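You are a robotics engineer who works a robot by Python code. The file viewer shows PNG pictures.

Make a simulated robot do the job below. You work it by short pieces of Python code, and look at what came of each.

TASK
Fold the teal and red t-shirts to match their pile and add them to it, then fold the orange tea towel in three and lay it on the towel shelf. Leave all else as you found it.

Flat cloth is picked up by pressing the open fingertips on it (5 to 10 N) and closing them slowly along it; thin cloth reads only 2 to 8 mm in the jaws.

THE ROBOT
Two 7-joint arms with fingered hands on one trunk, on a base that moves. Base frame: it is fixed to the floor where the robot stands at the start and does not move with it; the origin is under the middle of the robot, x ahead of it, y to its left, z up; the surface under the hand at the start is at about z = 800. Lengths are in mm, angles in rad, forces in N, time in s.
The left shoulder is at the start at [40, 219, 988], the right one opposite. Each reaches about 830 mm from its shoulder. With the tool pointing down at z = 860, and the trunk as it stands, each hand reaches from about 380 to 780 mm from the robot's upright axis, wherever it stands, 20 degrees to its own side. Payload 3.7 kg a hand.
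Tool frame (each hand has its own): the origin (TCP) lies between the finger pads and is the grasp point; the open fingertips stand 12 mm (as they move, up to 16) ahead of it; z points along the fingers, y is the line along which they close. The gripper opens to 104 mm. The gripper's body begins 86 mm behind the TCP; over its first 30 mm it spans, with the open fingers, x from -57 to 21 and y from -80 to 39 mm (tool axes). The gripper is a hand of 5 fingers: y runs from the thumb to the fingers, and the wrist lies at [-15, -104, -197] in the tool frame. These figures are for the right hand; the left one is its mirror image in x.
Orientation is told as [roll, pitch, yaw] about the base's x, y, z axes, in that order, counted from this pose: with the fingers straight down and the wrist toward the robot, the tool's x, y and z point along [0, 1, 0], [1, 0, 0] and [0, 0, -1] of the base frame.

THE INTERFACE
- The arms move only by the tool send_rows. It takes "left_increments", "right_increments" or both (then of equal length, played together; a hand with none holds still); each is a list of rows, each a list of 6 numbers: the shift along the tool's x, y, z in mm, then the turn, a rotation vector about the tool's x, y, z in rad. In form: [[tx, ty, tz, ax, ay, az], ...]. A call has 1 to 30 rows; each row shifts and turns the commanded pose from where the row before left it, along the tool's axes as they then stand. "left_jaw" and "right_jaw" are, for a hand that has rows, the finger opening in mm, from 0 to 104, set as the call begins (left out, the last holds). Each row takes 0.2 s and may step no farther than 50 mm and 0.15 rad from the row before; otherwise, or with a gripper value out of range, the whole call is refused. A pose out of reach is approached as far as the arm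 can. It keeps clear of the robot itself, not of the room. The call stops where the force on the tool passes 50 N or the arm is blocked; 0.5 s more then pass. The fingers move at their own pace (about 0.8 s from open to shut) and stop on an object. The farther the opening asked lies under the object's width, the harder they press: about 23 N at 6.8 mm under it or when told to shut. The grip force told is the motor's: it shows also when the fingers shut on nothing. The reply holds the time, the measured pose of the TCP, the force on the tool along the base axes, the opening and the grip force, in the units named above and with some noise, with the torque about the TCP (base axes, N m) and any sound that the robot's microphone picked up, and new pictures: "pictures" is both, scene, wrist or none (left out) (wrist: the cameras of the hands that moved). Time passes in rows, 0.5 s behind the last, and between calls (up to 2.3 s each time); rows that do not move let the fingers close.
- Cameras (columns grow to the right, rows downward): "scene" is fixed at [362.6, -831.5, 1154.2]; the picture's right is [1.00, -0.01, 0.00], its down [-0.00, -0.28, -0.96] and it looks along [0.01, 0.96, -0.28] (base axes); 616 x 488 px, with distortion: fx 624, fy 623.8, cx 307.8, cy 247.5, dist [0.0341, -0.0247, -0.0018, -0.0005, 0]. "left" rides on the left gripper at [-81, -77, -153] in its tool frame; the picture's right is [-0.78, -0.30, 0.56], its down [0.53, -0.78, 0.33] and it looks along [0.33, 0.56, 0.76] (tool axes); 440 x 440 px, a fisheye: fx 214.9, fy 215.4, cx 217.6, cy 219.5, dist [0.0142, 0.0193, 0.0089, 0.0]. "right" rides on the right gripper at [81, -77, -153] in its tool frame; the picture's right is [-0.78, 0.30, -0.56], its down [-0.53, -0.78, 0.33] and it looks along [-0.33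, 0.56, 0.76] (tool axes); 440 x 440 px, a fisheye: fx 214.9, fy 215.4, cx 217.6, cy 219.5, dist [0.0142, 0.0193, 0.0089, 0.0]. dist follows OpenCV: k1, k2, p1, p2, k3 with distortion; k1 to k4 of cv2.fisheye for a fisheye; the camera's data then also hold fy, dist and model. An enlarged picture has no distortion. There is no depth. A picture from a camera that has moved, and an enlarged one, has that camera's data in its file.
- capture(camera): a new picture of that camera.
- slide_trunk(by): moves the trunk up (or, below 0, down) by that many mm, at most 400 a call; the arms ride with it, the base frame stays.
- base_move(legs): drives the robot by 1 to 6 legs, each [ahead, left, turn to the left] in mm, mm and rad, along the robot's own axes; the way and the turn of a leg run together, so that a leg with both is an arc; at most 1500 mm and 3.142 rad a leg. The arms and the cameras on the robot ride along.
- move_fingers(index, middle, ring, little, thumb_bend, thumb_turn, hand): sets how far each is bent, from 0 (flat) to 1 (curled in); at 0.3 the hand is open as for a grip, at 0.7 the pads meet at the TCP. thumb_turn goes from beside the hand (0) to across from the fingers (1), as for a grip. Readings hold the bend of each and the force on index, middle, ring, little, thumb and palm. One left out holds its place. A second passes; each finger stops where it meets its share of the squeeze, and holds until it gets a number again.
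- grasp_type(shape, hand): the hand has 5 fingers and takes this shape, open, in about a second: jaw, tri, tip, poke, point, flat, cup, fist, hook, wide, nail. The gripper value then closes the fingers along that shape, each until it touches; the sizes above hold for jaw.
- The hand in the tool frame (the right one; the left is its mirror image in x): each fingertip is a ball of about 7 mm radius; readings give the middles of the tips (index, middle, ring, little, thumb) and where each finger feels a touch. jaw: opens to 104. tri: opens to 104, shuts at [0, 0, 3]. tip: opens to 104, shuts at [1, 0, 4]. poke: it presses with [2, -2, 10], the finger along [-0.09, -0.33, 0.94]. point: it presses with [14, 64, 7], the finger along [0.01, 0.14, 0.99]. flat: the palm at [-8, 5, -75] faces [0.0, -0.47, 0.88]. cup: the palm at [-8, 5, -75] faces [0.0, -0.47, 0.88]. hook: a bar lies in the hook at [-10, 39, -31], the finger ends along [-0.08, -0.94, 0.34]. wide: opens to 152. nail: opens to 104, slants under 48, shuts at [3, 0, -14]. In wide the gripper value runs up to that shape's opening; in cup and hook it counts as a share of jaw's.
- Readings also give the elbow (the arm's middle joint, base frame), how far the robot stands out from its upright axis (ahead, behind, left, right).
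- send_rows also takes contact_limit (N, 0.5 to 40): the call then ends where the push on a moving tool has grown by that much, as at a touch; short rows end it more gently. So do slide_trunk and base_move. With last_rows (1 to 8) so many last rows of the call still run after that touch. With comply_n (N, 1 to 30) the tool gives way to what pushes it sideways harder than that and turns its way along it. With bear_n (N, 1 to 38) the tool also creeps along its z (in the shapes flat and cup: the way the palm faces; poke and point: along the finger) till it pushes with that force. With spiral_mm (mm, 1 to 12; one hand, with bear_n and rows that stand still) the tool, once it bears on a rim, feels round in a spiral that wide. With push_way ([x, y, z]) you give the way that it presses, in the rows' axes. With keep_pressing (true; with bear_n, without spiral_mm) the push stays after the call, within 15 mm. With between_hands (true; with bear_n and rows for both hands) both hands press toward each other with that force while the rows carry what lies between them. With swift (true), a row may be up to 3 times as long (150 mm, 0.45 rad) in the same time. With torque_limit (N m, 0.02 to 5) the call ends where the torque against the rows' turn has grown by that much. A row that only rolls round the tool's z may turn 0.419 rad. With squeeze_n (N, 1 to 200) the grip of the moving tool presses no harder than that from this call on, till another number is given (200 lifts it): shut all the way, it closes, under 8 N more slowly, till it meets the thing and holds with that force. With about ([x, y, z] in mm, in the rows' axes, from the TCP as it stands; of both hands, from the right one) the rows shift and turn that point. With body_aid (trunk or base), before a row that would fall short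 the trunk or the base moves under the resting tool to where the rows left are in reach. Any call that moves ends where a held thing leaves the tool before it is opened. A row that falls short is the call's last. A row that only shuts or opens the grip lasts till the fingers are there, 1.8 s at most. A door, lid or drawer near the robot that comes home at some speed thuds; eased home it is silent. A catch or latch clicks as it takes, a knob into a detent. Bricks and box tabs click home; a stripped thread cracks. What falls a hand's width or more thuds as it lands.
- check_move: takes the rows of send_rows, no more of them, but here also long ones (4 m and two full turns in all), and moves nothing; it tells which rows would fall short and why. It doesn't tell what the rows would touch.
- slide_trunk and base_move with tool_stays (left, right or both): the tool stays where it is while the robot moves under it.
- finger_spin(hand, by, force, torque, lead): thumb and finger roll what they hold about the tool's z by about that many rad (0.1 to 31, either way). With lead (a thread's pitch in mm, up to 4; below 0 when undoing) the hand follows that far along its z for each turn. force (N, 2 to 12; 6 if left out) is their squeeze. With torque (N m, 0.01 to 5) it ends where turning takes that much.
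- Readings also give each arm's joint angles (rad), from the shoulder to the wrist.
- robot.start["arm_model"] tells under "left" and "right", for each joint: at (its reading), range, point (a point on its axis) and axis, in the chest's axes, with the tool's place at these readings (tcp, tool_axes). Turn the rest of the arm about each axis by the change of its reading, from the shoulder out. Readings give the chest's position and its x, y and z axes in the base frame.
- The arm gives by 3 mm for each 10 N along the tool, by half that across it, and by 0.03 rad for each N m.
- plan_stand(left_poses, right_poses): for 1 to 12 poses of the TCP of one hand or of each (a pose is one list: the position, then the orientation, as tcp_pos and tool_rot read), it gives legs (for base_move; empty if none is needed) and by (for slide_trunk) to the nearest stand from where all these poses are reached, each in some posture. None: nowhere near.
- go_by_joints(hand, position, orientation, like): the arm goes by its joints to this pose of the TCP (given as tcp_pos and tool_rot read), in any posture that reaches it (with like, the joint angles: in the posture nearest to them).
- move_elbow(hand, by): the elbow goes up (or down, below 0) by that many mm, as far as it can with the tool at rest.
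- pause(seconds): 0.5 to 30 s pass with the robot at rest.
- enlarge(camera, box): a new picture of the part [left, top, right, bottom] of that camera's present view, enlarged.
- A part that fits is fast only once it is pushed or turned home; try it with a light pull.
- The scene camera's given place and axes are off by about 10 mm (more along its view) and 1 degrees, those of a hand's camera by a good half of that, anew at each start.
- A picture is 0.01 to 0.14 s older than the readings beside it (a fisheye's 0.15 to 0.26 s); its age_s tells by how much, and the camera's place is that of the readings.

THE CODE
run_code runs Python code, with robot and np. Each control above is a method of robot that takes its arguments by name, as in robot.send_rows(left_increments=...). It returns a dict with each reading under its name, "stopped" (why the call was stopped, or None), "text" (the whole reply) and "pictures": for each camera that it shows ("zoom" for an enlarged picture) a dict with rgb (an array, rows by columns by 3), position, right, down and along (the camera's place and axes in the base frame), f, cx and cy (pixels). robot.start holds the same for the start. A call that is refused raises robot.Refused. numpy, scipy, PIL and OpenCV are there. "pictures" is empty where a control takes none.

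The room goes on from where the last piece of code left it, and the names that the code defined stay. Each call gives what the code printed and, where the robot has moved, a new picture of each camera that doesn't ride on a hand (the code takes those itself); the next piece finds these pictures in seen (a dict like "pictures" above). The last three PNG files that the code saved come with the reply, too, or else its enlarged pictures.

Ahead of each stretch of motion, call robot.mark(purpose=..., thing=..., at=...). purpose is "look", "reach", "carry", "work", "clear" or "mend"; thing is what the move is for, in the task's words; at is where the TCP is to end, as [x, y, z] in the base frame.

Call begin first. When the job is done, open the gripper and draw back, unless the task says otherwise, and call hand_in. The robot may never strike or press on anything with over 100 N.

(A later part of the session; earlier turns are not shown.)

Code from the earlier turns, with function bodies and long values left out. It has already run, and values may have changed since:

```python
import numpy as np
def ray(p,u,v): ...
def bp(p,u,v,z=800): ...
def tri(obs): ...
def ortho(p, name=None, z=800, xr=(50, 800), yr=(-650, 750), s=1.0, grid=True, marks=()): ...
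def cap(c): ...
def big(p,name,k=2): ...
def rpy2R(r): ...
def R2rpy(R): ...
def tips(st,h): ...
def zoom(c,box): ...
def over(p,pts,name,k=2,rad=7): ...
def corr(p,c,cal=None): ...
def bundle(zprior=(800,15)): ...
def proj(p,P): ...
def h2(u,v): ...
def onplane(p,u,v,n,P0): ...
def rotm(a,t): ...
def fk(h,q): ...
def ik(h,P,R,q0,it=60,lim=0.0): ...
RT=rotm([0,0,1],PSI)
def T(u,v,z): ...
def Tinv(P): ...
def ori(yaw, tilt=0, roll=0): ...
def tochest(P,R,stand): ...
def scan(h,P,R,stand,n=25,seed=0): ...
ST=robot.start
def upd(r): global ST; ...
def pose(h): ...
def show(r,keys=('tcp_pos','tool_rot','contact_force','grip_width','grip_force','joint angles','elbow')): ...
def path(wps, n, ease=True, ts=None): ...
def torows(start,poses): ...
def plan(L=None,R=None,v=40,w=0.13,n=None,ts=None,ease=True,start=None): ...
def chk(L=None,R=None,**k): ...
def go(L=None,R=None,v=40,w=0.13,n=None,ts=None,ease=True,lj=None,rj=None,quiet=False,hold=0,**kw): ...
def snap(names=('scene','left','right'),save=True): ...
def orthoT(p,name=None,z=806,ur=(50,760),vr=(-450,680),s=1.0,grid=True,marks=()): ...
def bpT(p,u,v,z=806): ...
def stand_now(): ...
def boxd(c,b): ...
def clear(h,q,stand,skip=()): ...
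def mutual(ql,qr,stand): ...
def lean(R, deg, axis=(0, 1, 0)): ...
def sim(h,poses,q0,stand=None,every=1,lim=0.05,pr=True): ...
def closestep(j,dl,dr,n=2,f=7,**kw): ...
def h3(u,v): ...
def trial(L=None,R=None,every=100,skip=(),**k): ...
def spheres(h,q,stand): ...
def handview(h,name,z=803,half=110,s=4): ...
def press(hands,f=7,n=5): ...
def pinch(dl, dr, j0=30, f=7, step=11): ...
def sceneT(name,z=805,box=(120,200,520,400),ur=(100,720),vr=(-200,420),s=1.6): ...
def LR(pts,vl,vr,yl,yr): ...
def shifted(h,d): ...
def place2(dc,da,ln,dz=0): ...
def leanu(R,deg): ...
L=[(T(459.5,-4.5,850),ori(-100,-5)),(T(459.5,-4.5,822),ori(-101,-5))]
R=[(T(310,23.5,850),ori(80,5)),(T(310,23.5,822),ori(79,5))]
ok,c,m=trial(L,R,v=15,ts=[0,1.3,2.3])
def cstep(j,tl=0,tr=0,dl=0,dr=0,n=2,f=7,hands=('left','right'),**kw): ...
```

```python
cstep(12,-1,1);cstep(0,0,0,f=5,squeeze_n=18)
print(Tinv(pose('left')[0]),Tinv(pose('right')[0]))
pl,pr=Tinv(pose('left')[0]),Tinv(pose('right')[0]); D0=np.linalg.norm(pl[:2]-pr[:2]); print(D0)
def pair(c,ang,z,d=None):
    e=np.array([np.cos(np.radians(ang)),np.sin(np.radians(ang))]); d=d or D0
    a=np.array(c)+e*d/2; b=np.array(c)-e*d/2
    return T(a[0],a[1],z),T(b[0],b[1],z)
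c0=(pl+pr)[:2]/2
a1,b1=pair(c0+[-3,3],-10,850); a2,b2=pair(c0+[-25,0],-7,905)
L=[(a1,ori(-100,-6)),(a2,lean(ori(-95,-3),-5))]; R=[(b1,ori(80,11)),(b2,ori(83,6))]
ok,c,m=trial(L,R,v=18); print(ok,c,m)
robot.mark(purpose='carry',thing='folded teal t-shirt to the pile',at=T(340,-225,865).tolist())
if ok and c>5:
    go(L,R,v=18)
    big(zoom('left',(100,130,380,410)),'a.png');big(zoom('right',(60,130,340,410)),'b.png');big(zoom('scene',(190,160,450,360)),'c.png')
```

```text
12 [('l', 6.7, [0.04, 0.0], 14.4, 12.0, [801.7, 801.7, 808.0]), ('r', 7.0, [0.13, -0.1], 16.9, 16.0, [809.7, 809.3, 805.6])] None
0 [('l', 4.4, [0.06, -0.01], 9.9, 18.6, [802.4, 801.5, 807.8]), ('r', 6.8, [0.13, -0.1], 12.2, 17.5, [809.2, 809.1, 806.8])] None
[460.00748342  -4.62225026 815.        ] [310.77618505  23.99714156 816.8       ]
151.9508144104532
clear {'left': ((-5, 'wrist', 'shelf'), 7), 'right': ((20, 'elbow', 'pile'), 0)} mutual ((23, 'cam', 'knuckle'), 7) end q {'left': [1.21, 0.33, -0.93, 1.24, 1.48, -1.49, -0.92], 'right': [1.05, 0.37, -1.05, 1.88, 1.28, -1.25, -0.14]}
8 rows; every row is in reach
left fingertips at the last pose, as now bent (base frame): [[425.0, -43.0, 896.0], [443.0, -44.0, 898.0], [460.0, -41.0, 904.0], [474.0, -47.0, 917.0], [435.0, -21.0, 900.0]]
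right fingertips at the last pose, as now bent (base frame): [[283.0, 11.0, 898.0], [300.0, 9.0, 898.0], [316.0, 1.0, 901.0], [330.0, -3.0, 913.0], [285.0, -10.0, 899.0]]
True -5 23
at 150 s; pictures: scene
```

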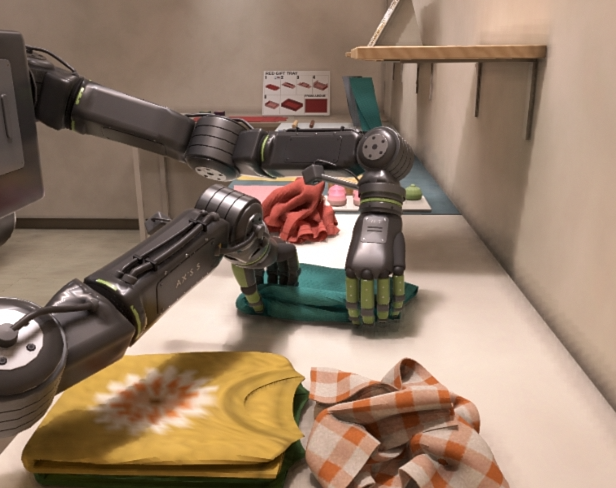

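```python
a1,b1=pair(c0+[-8,-3],-10,850); a2,b2=pair(c0+[-45,-25],-6,905)
L1=[(a1,ori(-100,-6)),(a2,lean(ori(-95,-3),-5))]; R1=[(b1,ori(80,11)),(b2,ori(83,6))]
def wp(c,ang,z,t):
    a,b=pair(c,ang,z); return (a,ori(-90+ang,t)),(b,ori(90+ang,-t))
W2=[wp((300,-50),-2,985,0),wp((265,-200),2,1012,8),wp((253,-350),2.7,1005,14),wp((253,-372),2.7,982,15)]
W3=[wp((253,-345),2.7,962,20),wp((253,-290),2.7,930,30),wp((253,-245),2.7,888,38),wp((253,-230),2.7,862,42)]
L=L1+[w[0] for w in W2+W3];R=R1+[w[1] for w in W2+W3]
rows,PP=plan(L,R,n=30); sd=stand_now()
QL=sim('left',PP['left'],ST['left_joint angles'],every=4,lim=0.02);QR=sim('right',PP['right'],ST['right_joint angles'],every=4,lim=0.02)
print([mutual(a,b,sd)[0] for a,b in zip(QL,QR)])
chk(L,R)
ok,c,m=trial(L1,R1,v=18); print(ok,c,m)
if ok and c>10:
    go(L1,R1,v=18)
    big(zoom('left',(100,130,380,410)),'a.png');big(zoom('right',(60,130,340,410)),'b.png');big(zoom('scene',(190,160,450,360)),'c.png')
```

```text
left 0 [459.  -5. 820.] err 0.0 [ 1.21  0.14 -1.02  0.8   1.45 -1.48 -1.22] (66, 'knuckle', 'table')
left 4 [419. -22. 900.] err 0.0 [ 1.19  0.31 -0.95  1.31  1.45 -1.47 -0.85] (20, 'wrist', 'shelf')
left 8 [374. -55. 986.] err 0.0 [ 1.28  0.28 -0.89  1.44  1.54 -1.56 -0.55] (44, 'wrist', 'shelf')
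left 12 [ 348. -153. 1010.] err 0.0 [ 1.31  0.11 -0.92  1.45  1.46 -1.43 -0.36] (117, 'fore', 'shelf')
left 16 [ 334. -263. 1011.] err 0.0 [ 1.33 -0.13 -0.97  1.27  1.35 -1.27 -0.29] (150, 'fingers', 'towel')
left 20 [ 329. -362.  994.] err 0.0 [ 1.37 -0.38 -1.05  0.93  1.35 -1.07 -0.38] (136, 'fingers', 'towel')
left 24 [ 329. -292.  934.] err 0.0 [ 1.03 -0.05 -1.03  1.38  1.35 -0.87 -0.48] (81, 'fingers', 'towel')
left 28 [ 329. -229.  867.] err 0.0 [ 0.73  0.14 -0.92  1.46  1.61 -0.76 -0.94] (24, 'elbow', 'table')
left 29 [ 329. -226.  862.] err 0.1 [ 0.71  0.14 -0.91  1.46  1.63 -0.76 -0.98] (20, 'elbow', 'table')
right 0 [310.  24. 822.] err 0.1 [ 0.84  0.41 -1.07  1.78  1.19 -0.97 -0.32] (21, 'elbow', 'pile')
right 4 [268.  -5. 901.] err 0.0 [ 1.01  0.45 -1.03  1.99  1.28 -1.24 -0.12] (66, 'elbow', 'pile')
right 8 [223. -49. 986.] err 0.0 [ 1.21  0.49 -0.92  2.12  1.55 -1.49 -0.02] (124, 'elbow', 'pile')
right 12 [ 197. -149. 1009.] err 0.0 [ 1.23  0.75 -0.77  2.24  1.8  -1.62 -0.13] (161, 'elbow', 'pile')
right 16 [ 183. -261. 1011.] err 0.0 [ 1.12  1.09 -0.6   2.25  1.99 -1.71 -0.42] (216, 'knuckle', 'pile')
right 20 [ 177. -365.  999.] err 0.0 [ 0.92  1.44 -0.51  2.16  2.06 -1.7  -0.82] (201, 'knuckle', 'pile')
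right 24 [ 177. -301.  935.] err 0.0 [ 0.98  1.07 -0.71  2.36  1.67 -1.85 -0.42] (125, 'knuckle', 'pile')
right 28 [ 177. -236.  867.] err 0.0 [ 1.01  0.71 -1.1   2.34  1.3  -1.99 -0.14] (42, 'knuckle', 'pile')
right 29 [ 177. -234.  862.] err 0.0 [ 1.01  0.7  -1.12  2.33  1.28 -1.99 -0.14] (36, 'knuckle', 'pile')
[39, 39, 37, 31, 26, 27, 30, 33, 35, 35, 34, 33, 32, 31, 30, 30, 30, 31, 31, 32, 30, 37, 38, 38, 37, 37, 36, 36, 36, 36]
24 rows; every row is in reach
left fingertips at the last pose, as now bent (base frame): [[303.0, -262.0, 864.0], [321.0, -261.0, 863.0], [337.0, -255.0, 863.0], [353.0, -249.0, 873.0], [309.0, -243.0, 850.0]]
right fingertips at the last pose, as now bent (base frame): [[152.0, -239.0, 847.0], [169.0, -239.0, 847.0], [186.0, -241.0, 852.0], [202.0, -232.0, 861.0], [158.0, -252.0, 863.0]]
clear {'left': ((18, 'wrist', 'shelf'), 6), 'right': ((20, 'elbow', 'pile'), 0)} mutual ((25, 'cam', 'knuckle'), 7) end q {'left': [1.19, 0.32, -0.95, 1.33, 1.45, -1.47, -0.82], 'right': [1.02, 0.46, -1.03, 2.0, 1.29, -1.26, -0.11]}
9 rows; every row is in reach
left fingertips at the last pose, as now bent (base frame): [[404.0, -65.0, 896.0], [422.0, -66.0, 898.0], [438.0, -64.0, 904.0], [452.0, -69.0, 917.0], [413.0, -43.0, 900.0]]
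right fingertips at the last pose, as now bent (base frame): [[261.0, -13.0, 898.0], [278.0, -16.0, 898.0], [293.0, -23.0, 901.0], [308.0, -28.0, 914.0], [263.0, -34.0, 899.0]]
True 18 25
t 153.0 stopped: None base [-118.7, -35.8, -0.076] chest [-113.3, -37.5, 1115.5]
  left T [414.0, -22.0, 902.0] tcp_pos=[411.6, -52.6, 901.7] tool_rot=[0.088, 0.056, -1.729] contact_force=[-0.8, 0.6, -0.3] grip_width=6.2 grip_force=17.8 joint angles=[1.176, 0.318, -0.93, 1.346, 1.438, -1.478, -0.827] elbow=[230.5, 242.0, 1010.9]
  right T [266.0, -7.0, 900.0] tcp_pos=[264.8, -26.5, 900.1] tool_rot=[0.007, -0.1, 1.366] contact_force=[0.3, -0.4, -0.4] grip_width=7.9 grip_force=18.0 joint angles=[1.016, 0.457, -1.023, 2.007, 1.285, -1.265, -0.101] elbow=[153.2, -399.5, 970.5]
   left joints allow a turn about the tool's z of: [1.222, -1.745] | right joints allow a turn about the tool's z of: [2.618, -1.745]
at 153 s; pictures: scene, a.png, b.png, c.png
```

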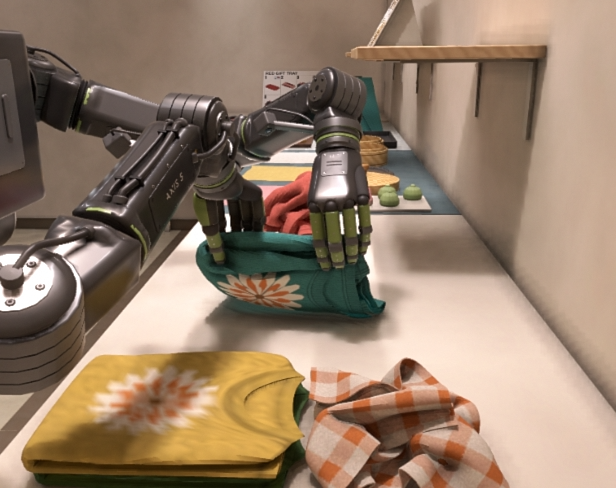

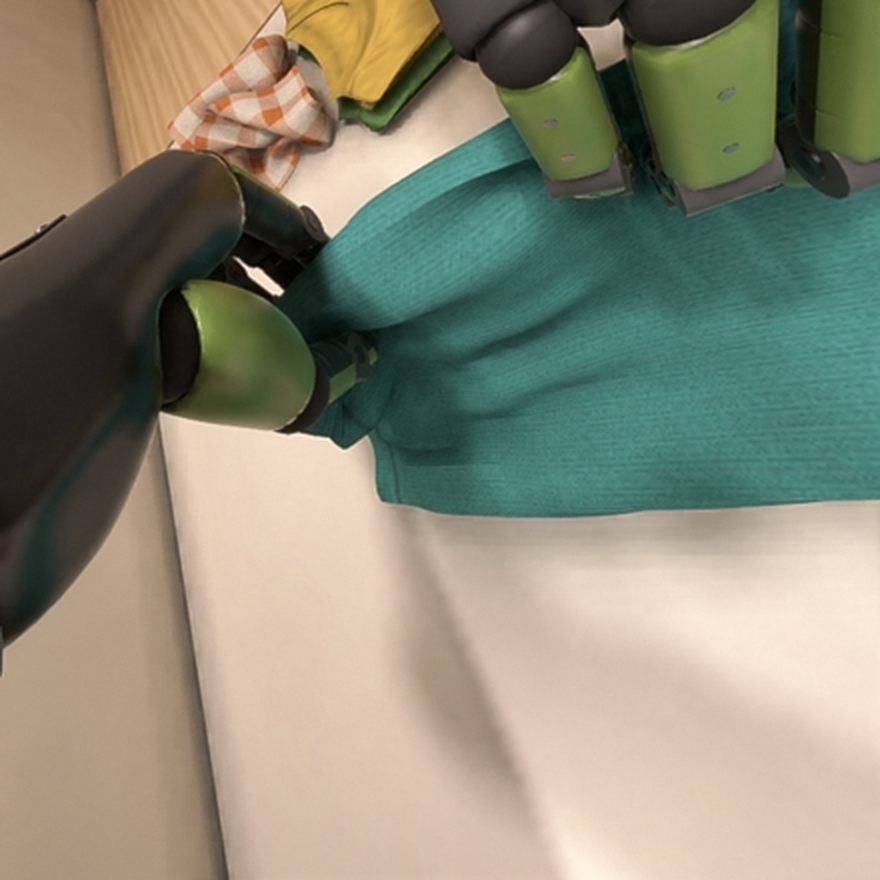

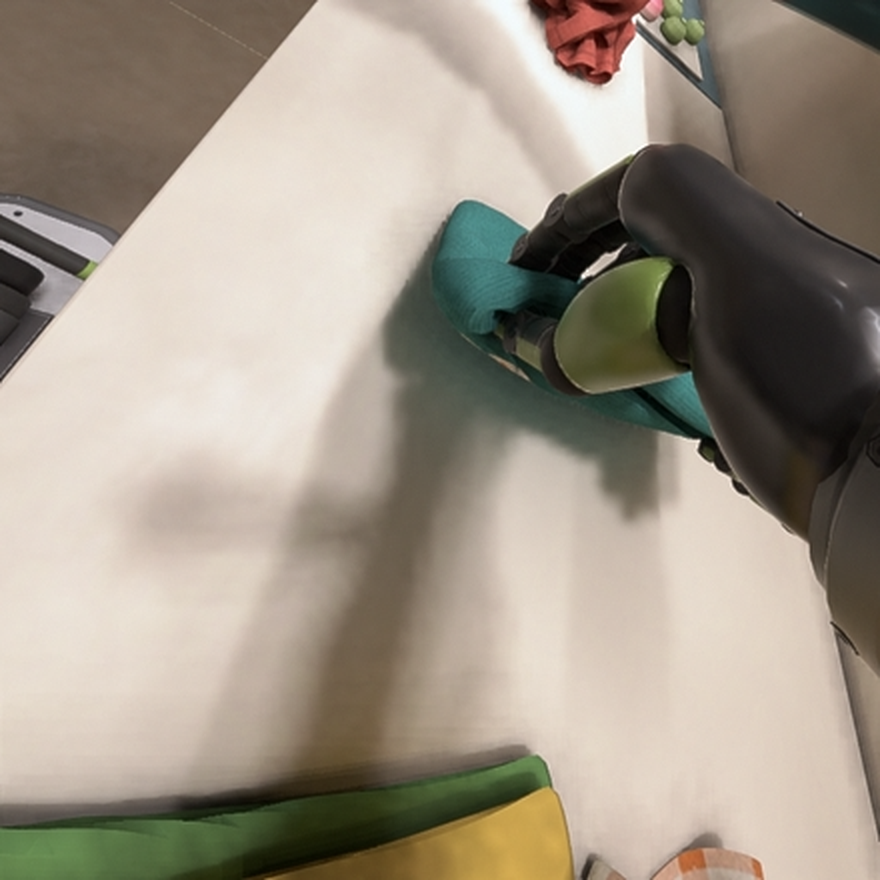

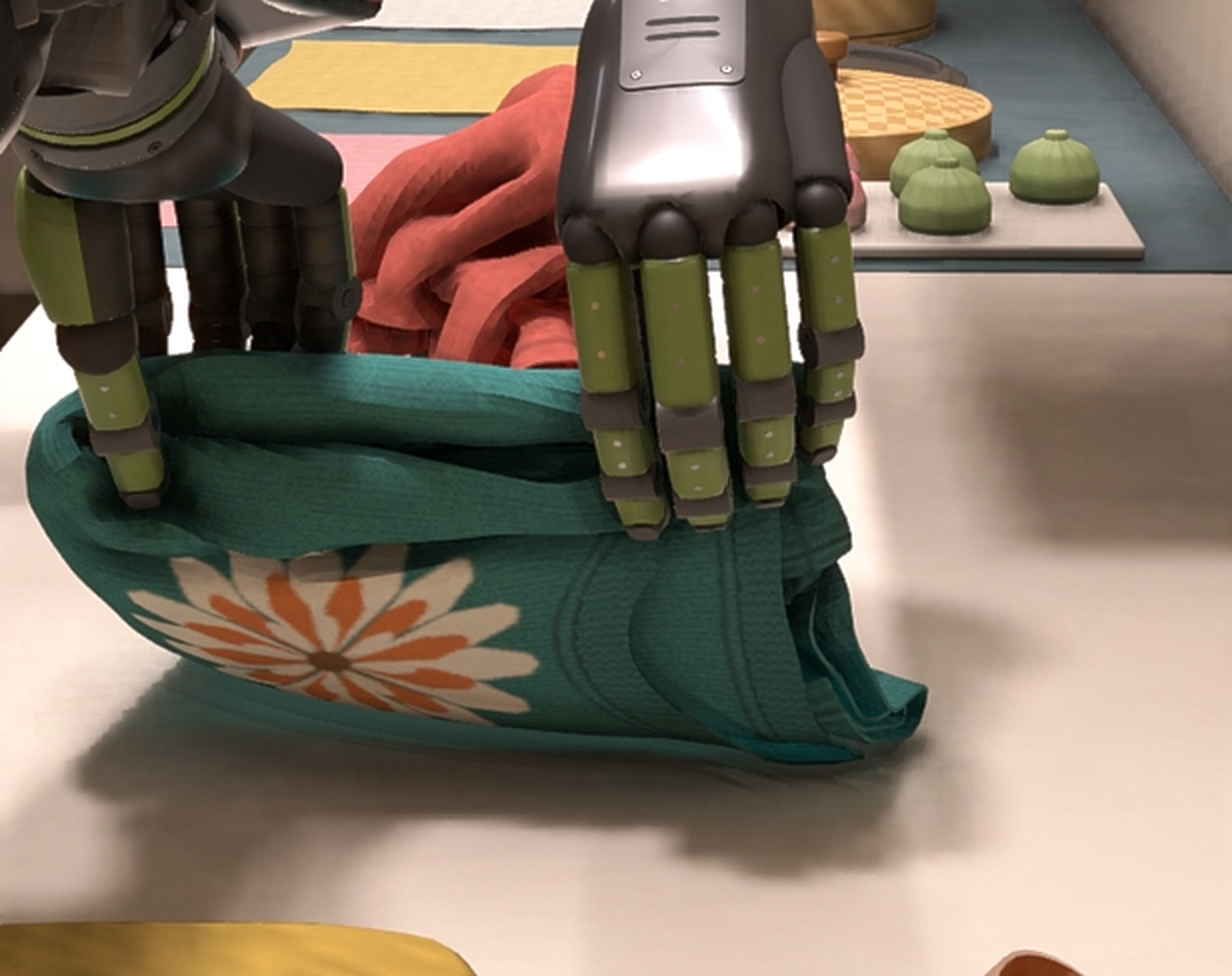

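```python
W2=[wp((305,-40),-2,985,0),wp((268,-190),2,1018,8),wp((253,-340),2.7,1015,14),wp((253,-370),2.7,1005,15)]
L=[w[0] for w in W2];R=[w[1] for w in W2]
ok,c,m=trial(L,R,v=32); print(ok,c,m)
if ok and c>10:
    go(L,R,v=32,hold=2)
    Zl=zoom('left',(60,130,380,440));Zr=zoom('right',(60,130,380,440));Zs=zoom('scene',(0,150,420,488))
    big(Zl,'a.png');big(Zr,'b.png');big(Zs,'c.png')
```

```text
clear {'left': ((15, 'wrist', 'shelf'), 1), 'right': ((69, 'elbow', 'pile'), 0)} mutual ((25, 'cam', 'knuckle'), 0) end q {'left': [1.42, -0.38, -1.08, 0.91, 1.42, -1.04, -0.37], 'right': [0.92, 1.44, -0.48, 2.14, 2.07, -1.74, -0.83]}
19 rows; every row is in reach
left fingertips at the last pose, as now bent (base frame): [[295.0, -403.0, 1003.0], [312.0, -402.0, 1002.0], [328.0, -397.0, 1005.0], [343.0, -395.0, 1017.0], [301.0, -382.0, 999.0]]
right fingertips at the last pose, as now bent (base frame): [[142.0, -375.0, 998.0], [160.0, -377.0, 999.0], [177.0, -380.0, 1003.0], [192.0, -377.0, 1015.0], [148.0, -394.0, 1006.0]]
True 15 25
t 158.4 stopped: None base [-118.7, -35.8, -0.076] chest [-114.7, -40.6, 1116.3]
  left T [330.0, -368.0, 1004.0] tcp_pos=[302.3, -391.4, 1004.4] tool_rot=[0.006, -0.256, -1.602] contact_force=[-0.1, 0.7, -1.1] grip_width=6.1 grip_force=17.4 joint angles=[1.637, -0.319, -1.461, 0.918, 1.874, -0.817, -0.401] elbow=[224.7, 39.0, 1136.9]
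  right T [178.0, -376.0, 1005.0] tcp_pos=[149.3, -387.8, 1004.9] tool_rot=[-0.004, 0.261, 1.543] contact_force=[-0.2, 0.0, -0.8] grip_width=4.9 grip_force=17.9 joint angles=[0.941, 1.449, -0.487, 2.149, 2.07, -1.738, -0.826] elbow=[-65.4, -572.5, 1100.5]
   left joints allow a turn about the tool's z of: [0.175, -0.873] | right joints allow a turn about the tool's z of: [1.047, -2.618]
at 159 s; pictures: scene, a.png, b.png, c.png
```

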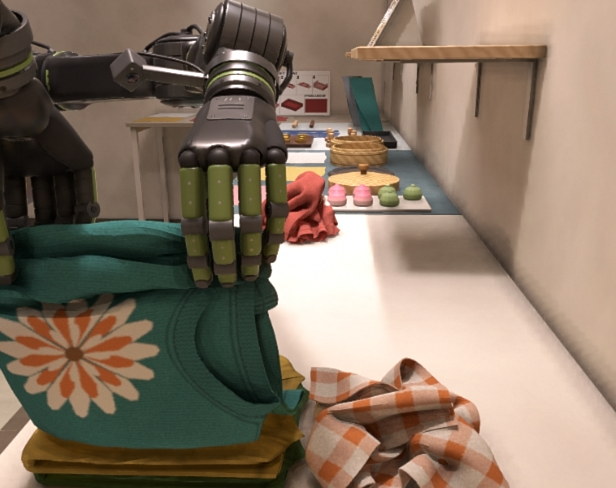

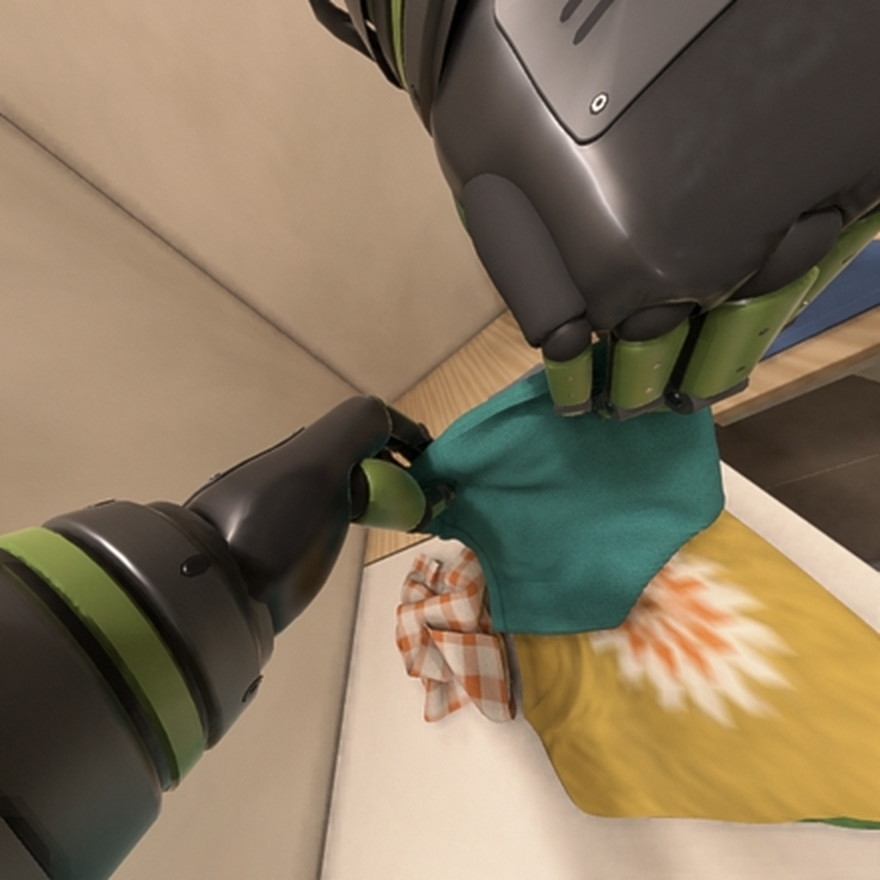

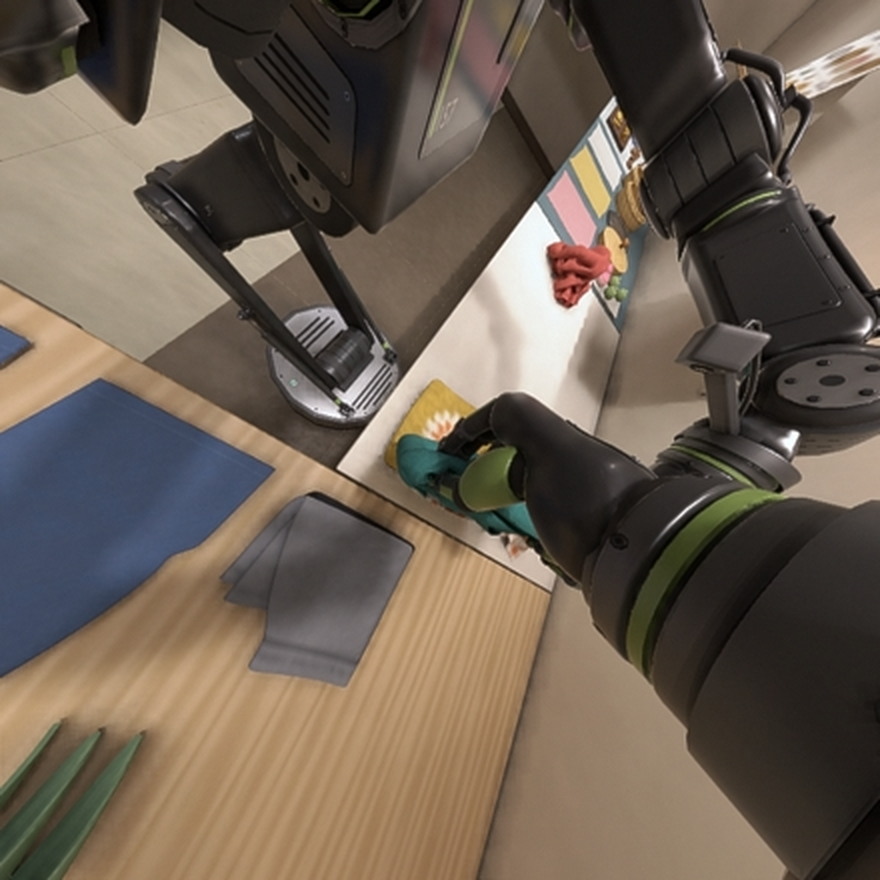

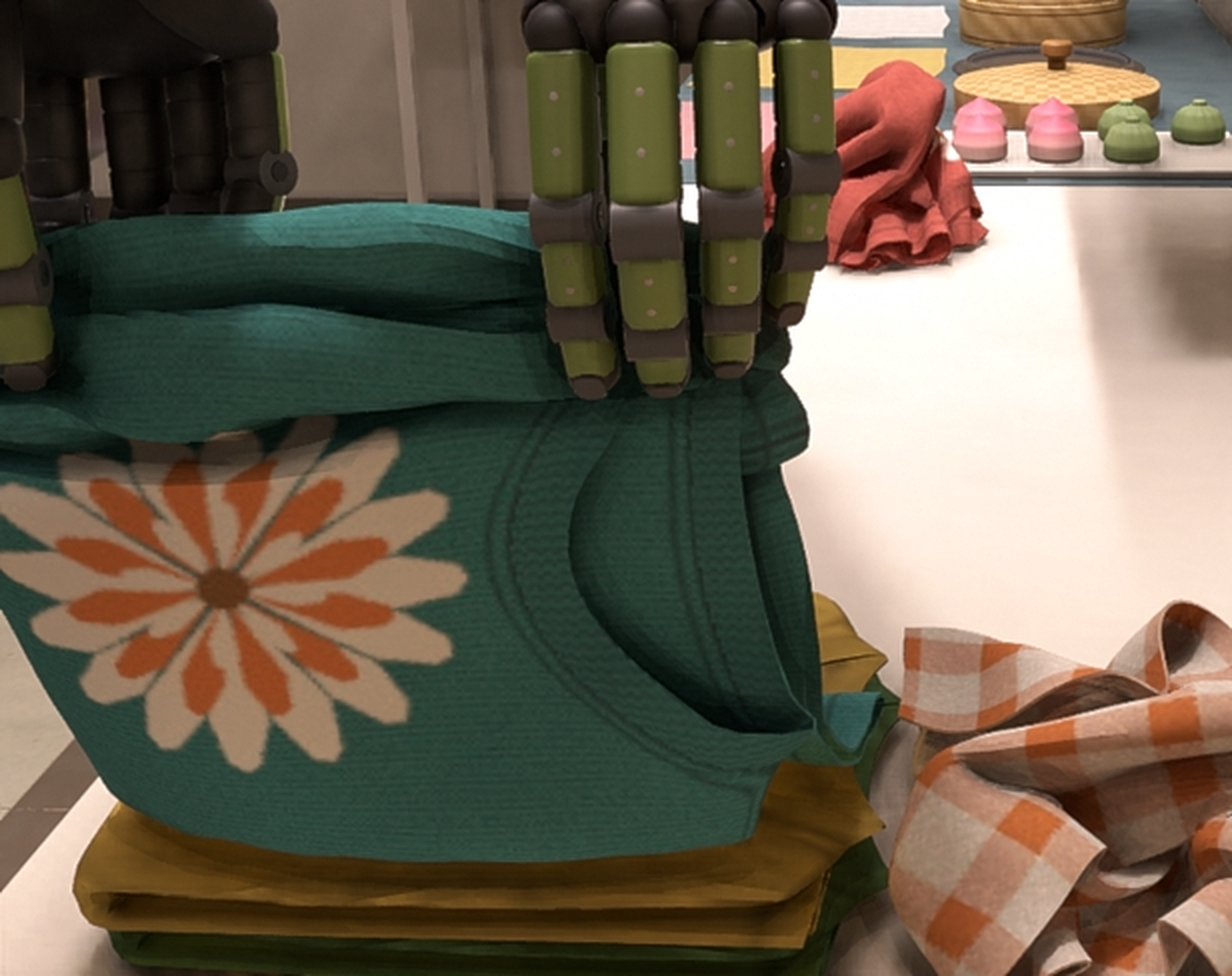

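```python
qs=corr(Zs,'scene');ql=corr(Zl,'left')
nv=RT@np.array([0,1.,0])
for v in(-390,-375,-345): print(v,[np.round(Tinv(onplane(qs,*h2(*uv),nv,T(0,v,0)))).tolist() for uv in[(120,800),(450,862),(750,840),(815,730),(880,695)]])
for z in(850,865,880): print(z,[bpT(ql,*uv,z).tolist() for uv in[(497,631),(615,628),(722,520)]])
X,e=tri([(qs,*h2(880,695)),(ql,*h2(497,631))]);print(Tinv(X),e)
print([bpT(ql,*uv,833).tolist() for uv in[(590,813),(800,822),(527,712),(724,510)]])
```

```text
-390 [[185.0, -390.0, 877.0], [276.0, -390.0, 859.0], [360.0, -390.0, 868.0], [378.0, -390.0, 903.0], [395.0, -390.0, 914.0]]
-375 [[177.0, -375.0, 867.0], [271.0, -375.0, 849.0], [357.0, -375.0, 858.0], [376.0, -375.0, 894.0], [395.0, -375.0, 905.0]]
-345 [[160.0, -345.0, 847.0], [260.0, -345.0, 828.0], [353.0, -345.0, 838.0], [373.0, -345.0, 876.0], [393.0, -345.0, 888.0]]
850 [[385.4, -275.6, 850.0], [275.4, -265.6, 850.0], [161.9, -318.5, 850.0]]
865 [[377.7, -275.2, 865.0], [273.7, -265.7, 865.0], [166.4, -315.8, 865.0]]
880 [[370.1, -274.8, 880.0], [272.0, -265.9, 880.0], [170.9, -313.1, 880.0]]
[ 387.83004513 -275.35742266  847.2195972 ] [array([-1.2,  0.7]), array([-0.4,  0.2])]
[[352.0, -174.3, 833.0], [238.9, -182.7, 833.0], [381.5, -218.9, 833.0], [150.1, -328.2, 833.0]]
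at 159 s; pictures: none, as the robot has not moved
```

```python
Zl2=zoom('left',(190,200,370,380));Zr2=zoom('right',(160,200,300,340));Zs2=zoom('scene',(200,330,360,470))
big(Zl2,'a.png');big(Zr2,'b.png');big(Zs2,'c.png')
print(Tinv(corr(Zl2,'left')['position']),Tinv(corr(Zr2,'right')['position']))
```

```text
[ 244.51825846 -268.63845155 1126.40892704] [  96.26265922 -418.27447003 1177.70487746]
at 159 s; pictures: a.png, b.png, c.png
```

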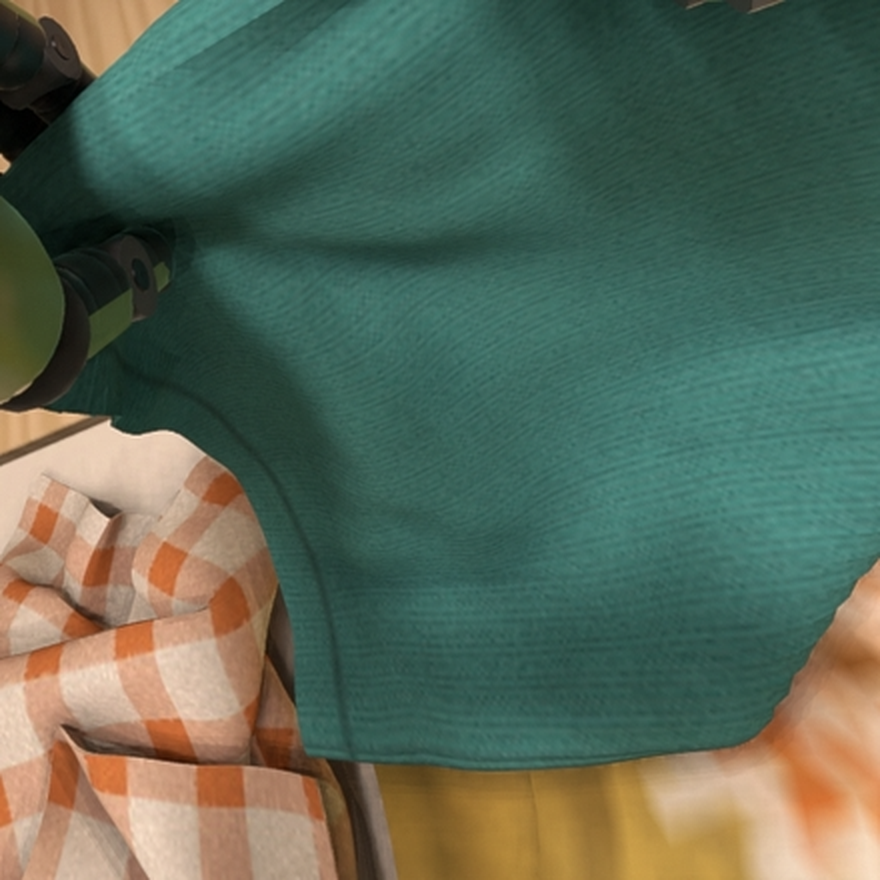

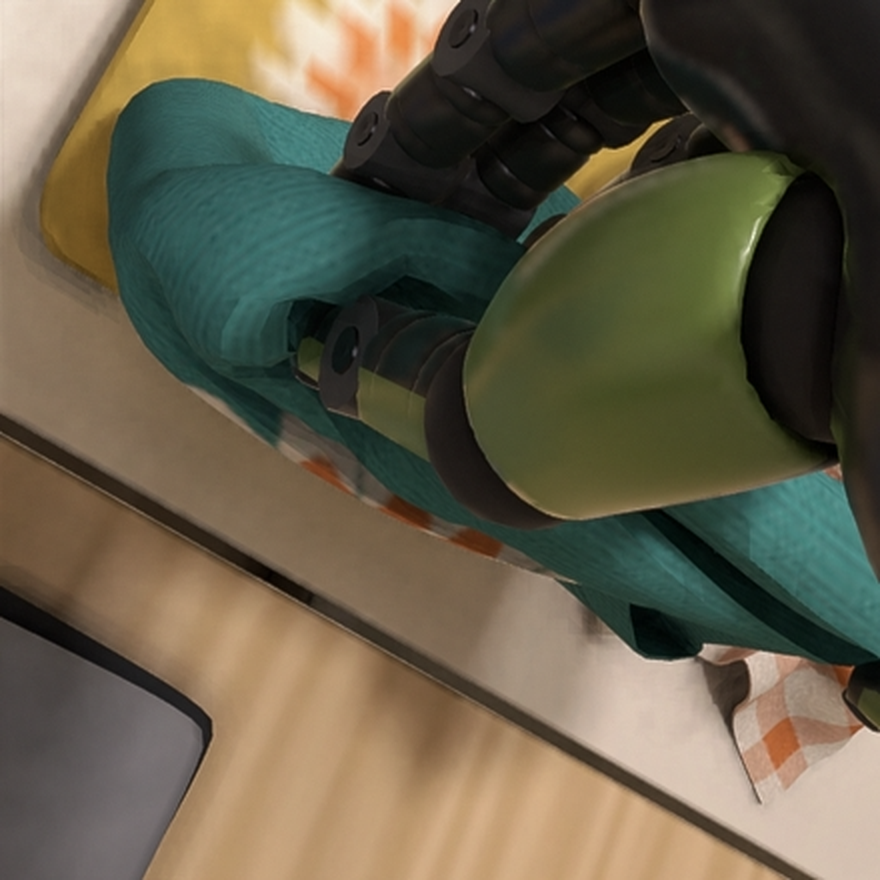

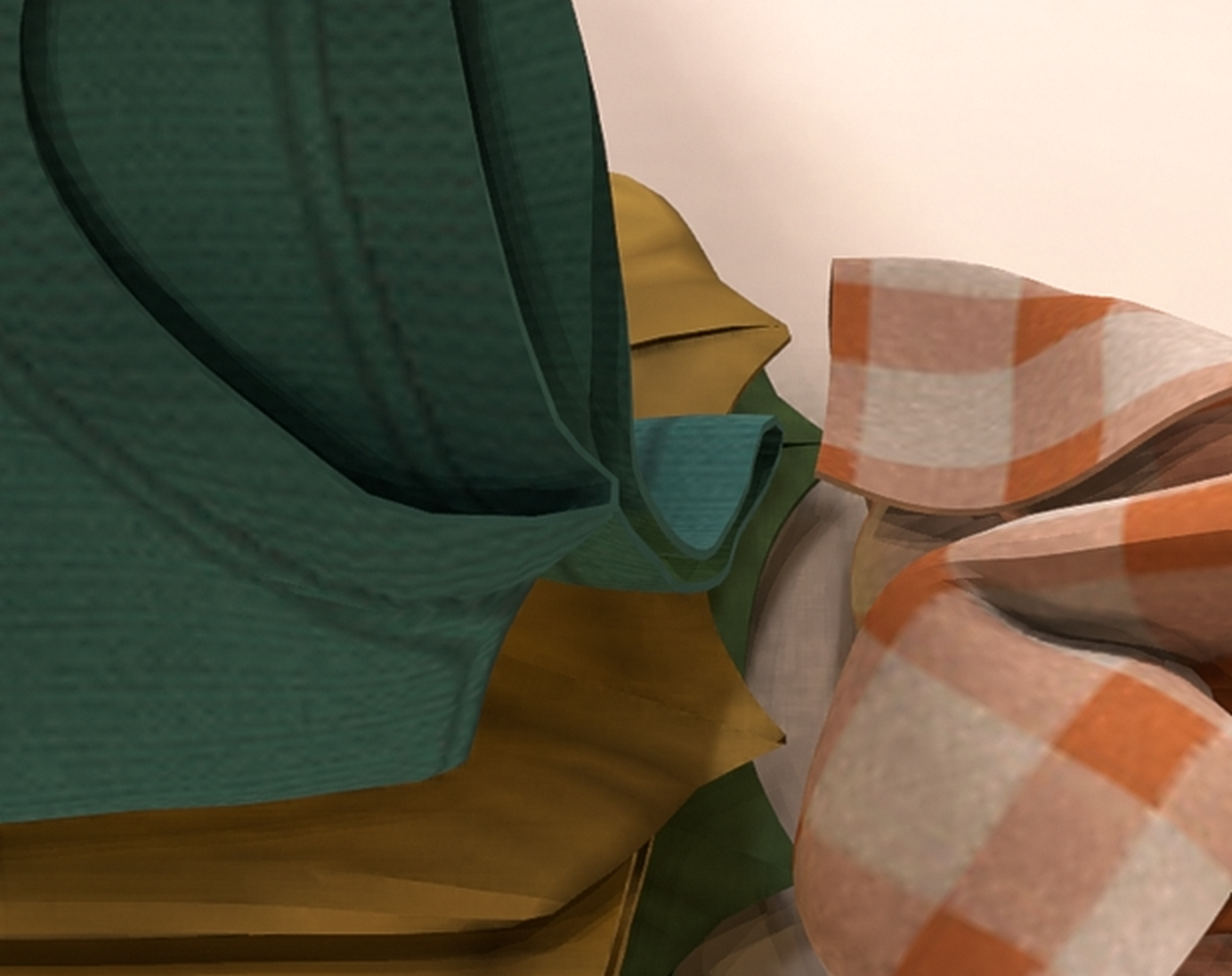

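```python
W3=[wp((253,-384),2.7,992,19),wp((253,-368),2.7,975,20),wp((253,-315),2.7,955,27),wp((253,-262),2.7,912,34),wp((253,-232),2.7,870,38)]
L=[w[0] for w in W3];R=[w[1] for w in W3]
ok,c,m=trial(L,R,v=20); print(ok,c,m)
if ok and c>10:
    go(L,R,v=20,hold=1)
    Zl=zoom('left',(100,100,440,440));Zr=zoom('right',(60,130,380,440));Zs=zoom('scene',(0,230,360,488))
    big(Zl,'a.png');big(Zr,'b.png');big(Zs,'c.png')
```

```text
clear {'left': ((29, 'fingers', 'towel'), 14), 'right': ((49, 'knuckle', 'pile'), 14)} mutual ((35, 'cam', 'knuckle'), 2) end q {'left': [1.03, 0.27, -1.32, 1.48, 1.93, -0.48, -0.93], 'right': [0.98, 0.73, -1.04, 2.34, 1.32, -1.96, -0.17]}
15 rows; every row is in reach
left fingertips at the last pose, as now bent (base frame): [[303.0, -265.0, 873.0], [320.0, -264.0, 872.0], [336.0, -257.0, 872.0], [352.0, -251.0, 882.0], [310.0, -246.0, 862.0]]
right fingertips at the last pose, as now bent (base frame): [[151.0, -240.0, 860.0], [169.0, -242.0, 861.0], [186.0, -243.0, 865.0], [201.0, -236.0, 876.0], [157.0, -255.0, 874.0]]
True 29 35
t 161.9 stopped: None base [-118.7, -35.8, -0.076] chest [-114.5, -38.6, 1115.4]
  left T [327.0, -227.0, 868.0] tcp_pos=[309.1, -250.9, 868.1] tool_rot=[0.001, -0.665, -1.597] contact_force=[0.1, 0.2, 0.8] grip_width=6.1 grip_force=18.0 joint angles=[1.026, 0.264, -1.325, 1.492, 1.922, -0.471, -0.925] elbow=[210.5, 226.3, 957.7]
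  right T [176.0, -235.0, 871.0] tcp_pos=[158.2, -247.8, 870.7] tool_rot=[0.002, 0.665, 1.544] contact_force=[1.6, -0.2, 0.6] grip_width=4.7 grip_force=18.1 joint angles=[1.234, 0.81, -1.307, 2.358, 1.414, -1.763, -0.11] elbow=[111.4, -491.5, 1045.5]
   left joints allow a turn about the tool's z of: [2.443, -0.175] | right joints allow a turn about the tool's z of: [0.349, -3.491]
at 162 s; pictures: scene, a.png, b.png, c.png
```

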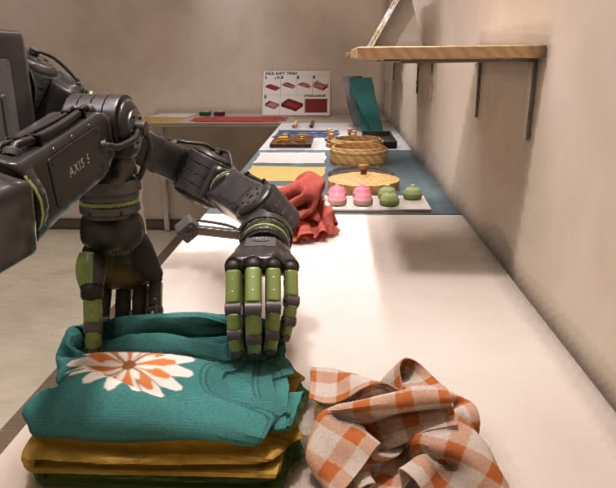

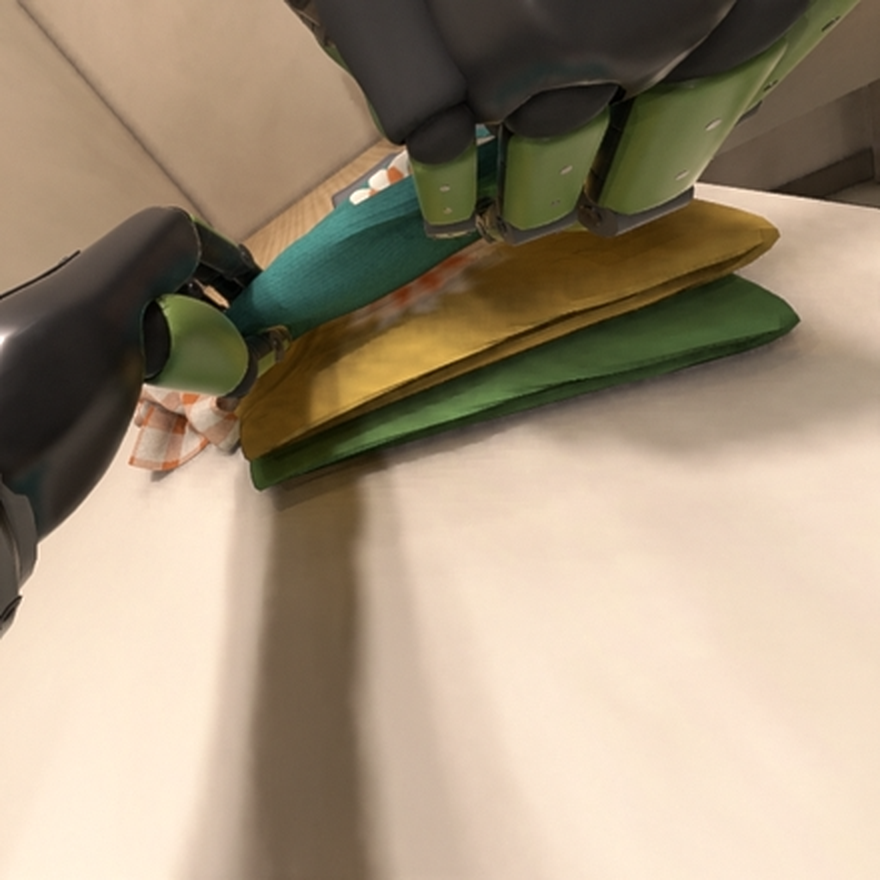

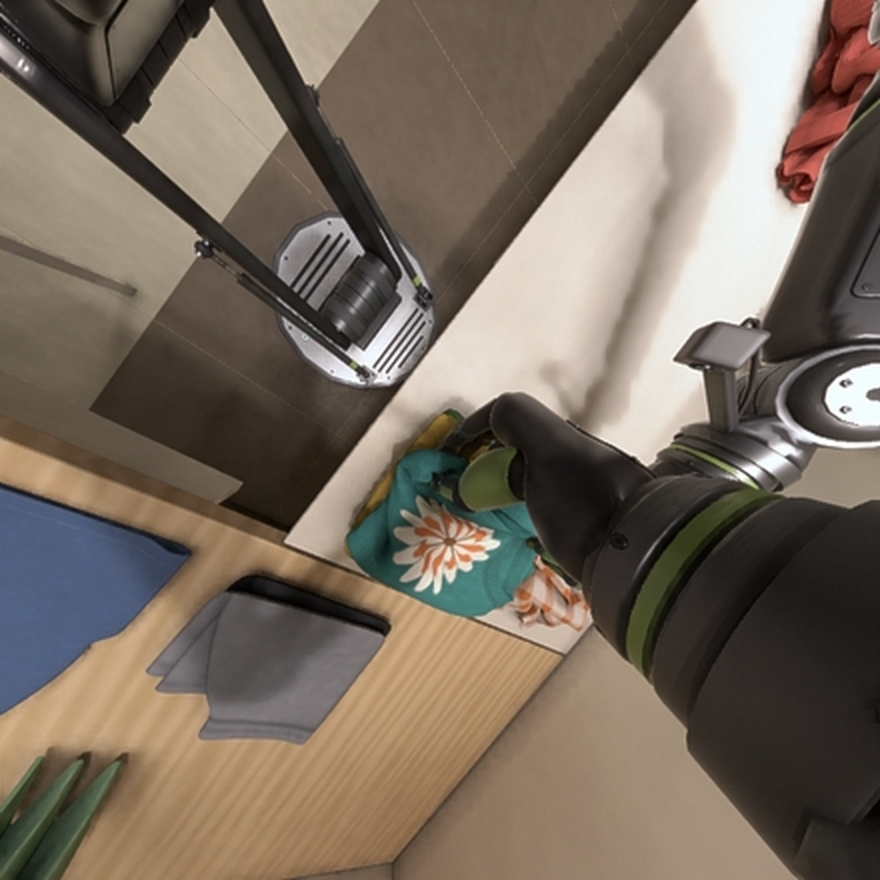

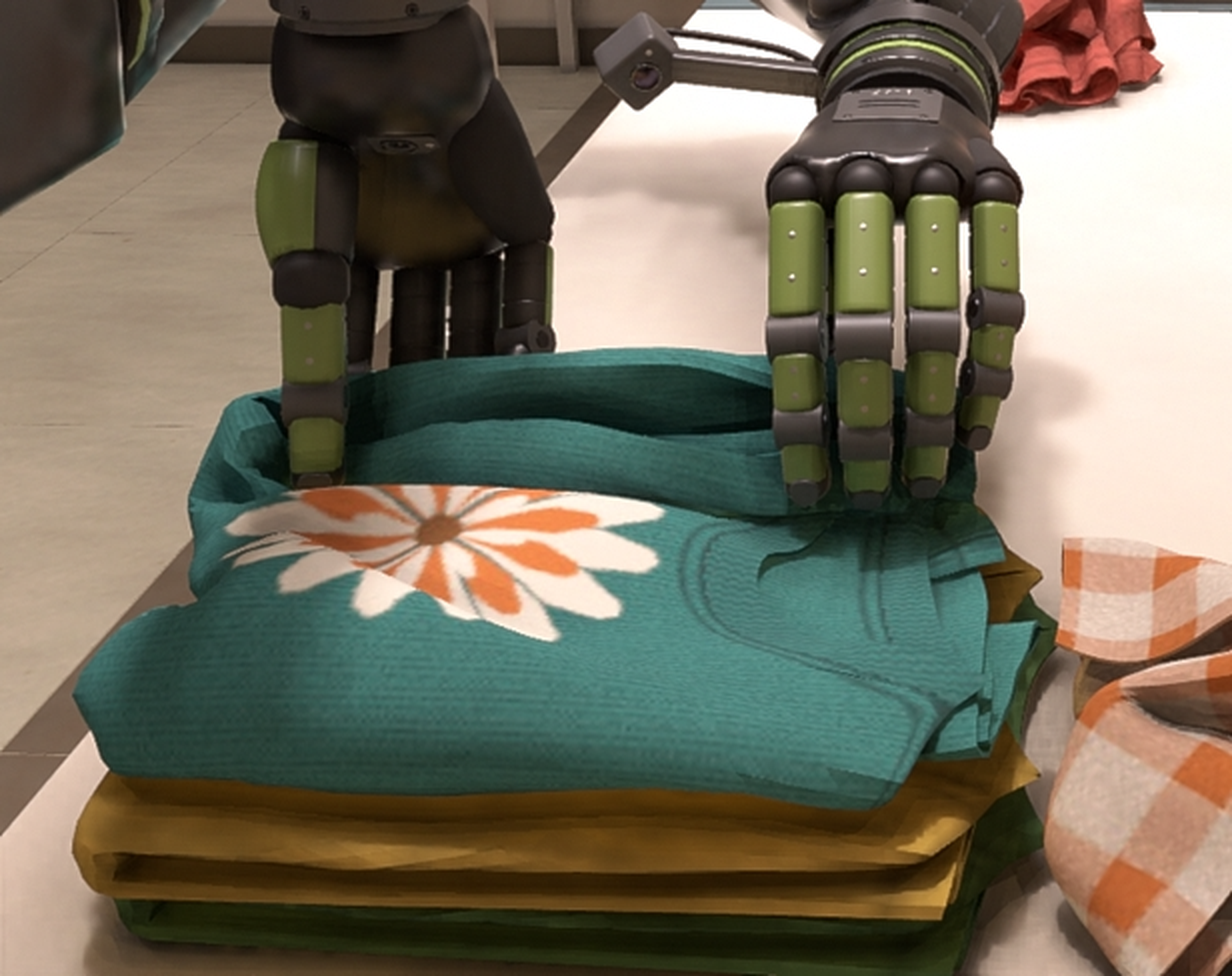

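```python
robot.mark(purpose='clear',thing='folded teal t-shirt',at=T(329,-150,885).tolist())
W4=[wp((253,-226),2.7,866,38),wp((253,-200),2.7,864,36),wp((253,-172),2.7,864,34)]
L=[w[0] for w in W4];R=[w[1] for w in W4]
go(L,R,v=12,ts=[0,1.5,3,4.5],lj=36,rj=36)
Zl=zoom('left',(100,100,440,440));Zr=zoom('right',(100,170,320,390));Zs=zoom('scene',(0,230,360,488))
big(Zl,'a.png');big(Zr,'b.png');big(Zs,'c.png')
```

```text
t 166.4 stopped: None base [-118.7, -35.8, -0.076] chest [-114.2, -37.0, 1115.8]
  left T [328.0, -170.0, 865.0] tcp_pos=[314.8, -193.4, 864.7] tool_rot=[-0.005, -0.592, -1.593] contact_force=[-0.4, 0.4, -0.3] grip_width=36.3 grip_force=0.1 joint angles=[1.052, 0.412, -1.33, 1.593, 1.918, -0.534, -0.88] elbow=[209.5, 269.3, 971.4]
  right T [177.0, -175.0, 863.0] tcp_pos=[163.2, -187.4, 863.0] tool_rot=[0.001, 0.595, 1.546] contact_force=[-0.7, 0.7, -0.4] grip_width=36.0 grip_force=0.1 joint angles=[1.216, 0.635, -1.319, 2.299, 1.379, -1.735, -0.012] elbow=[145.3, -449.2, 1029.4]
   left joints allow a turn about the tool's z of: [2.443, -0.175] | right joints allow a turn about the tool's z of: [0.698, -3.316]
at 166 s; pictures: scene, a.png, b.png, c.png
```

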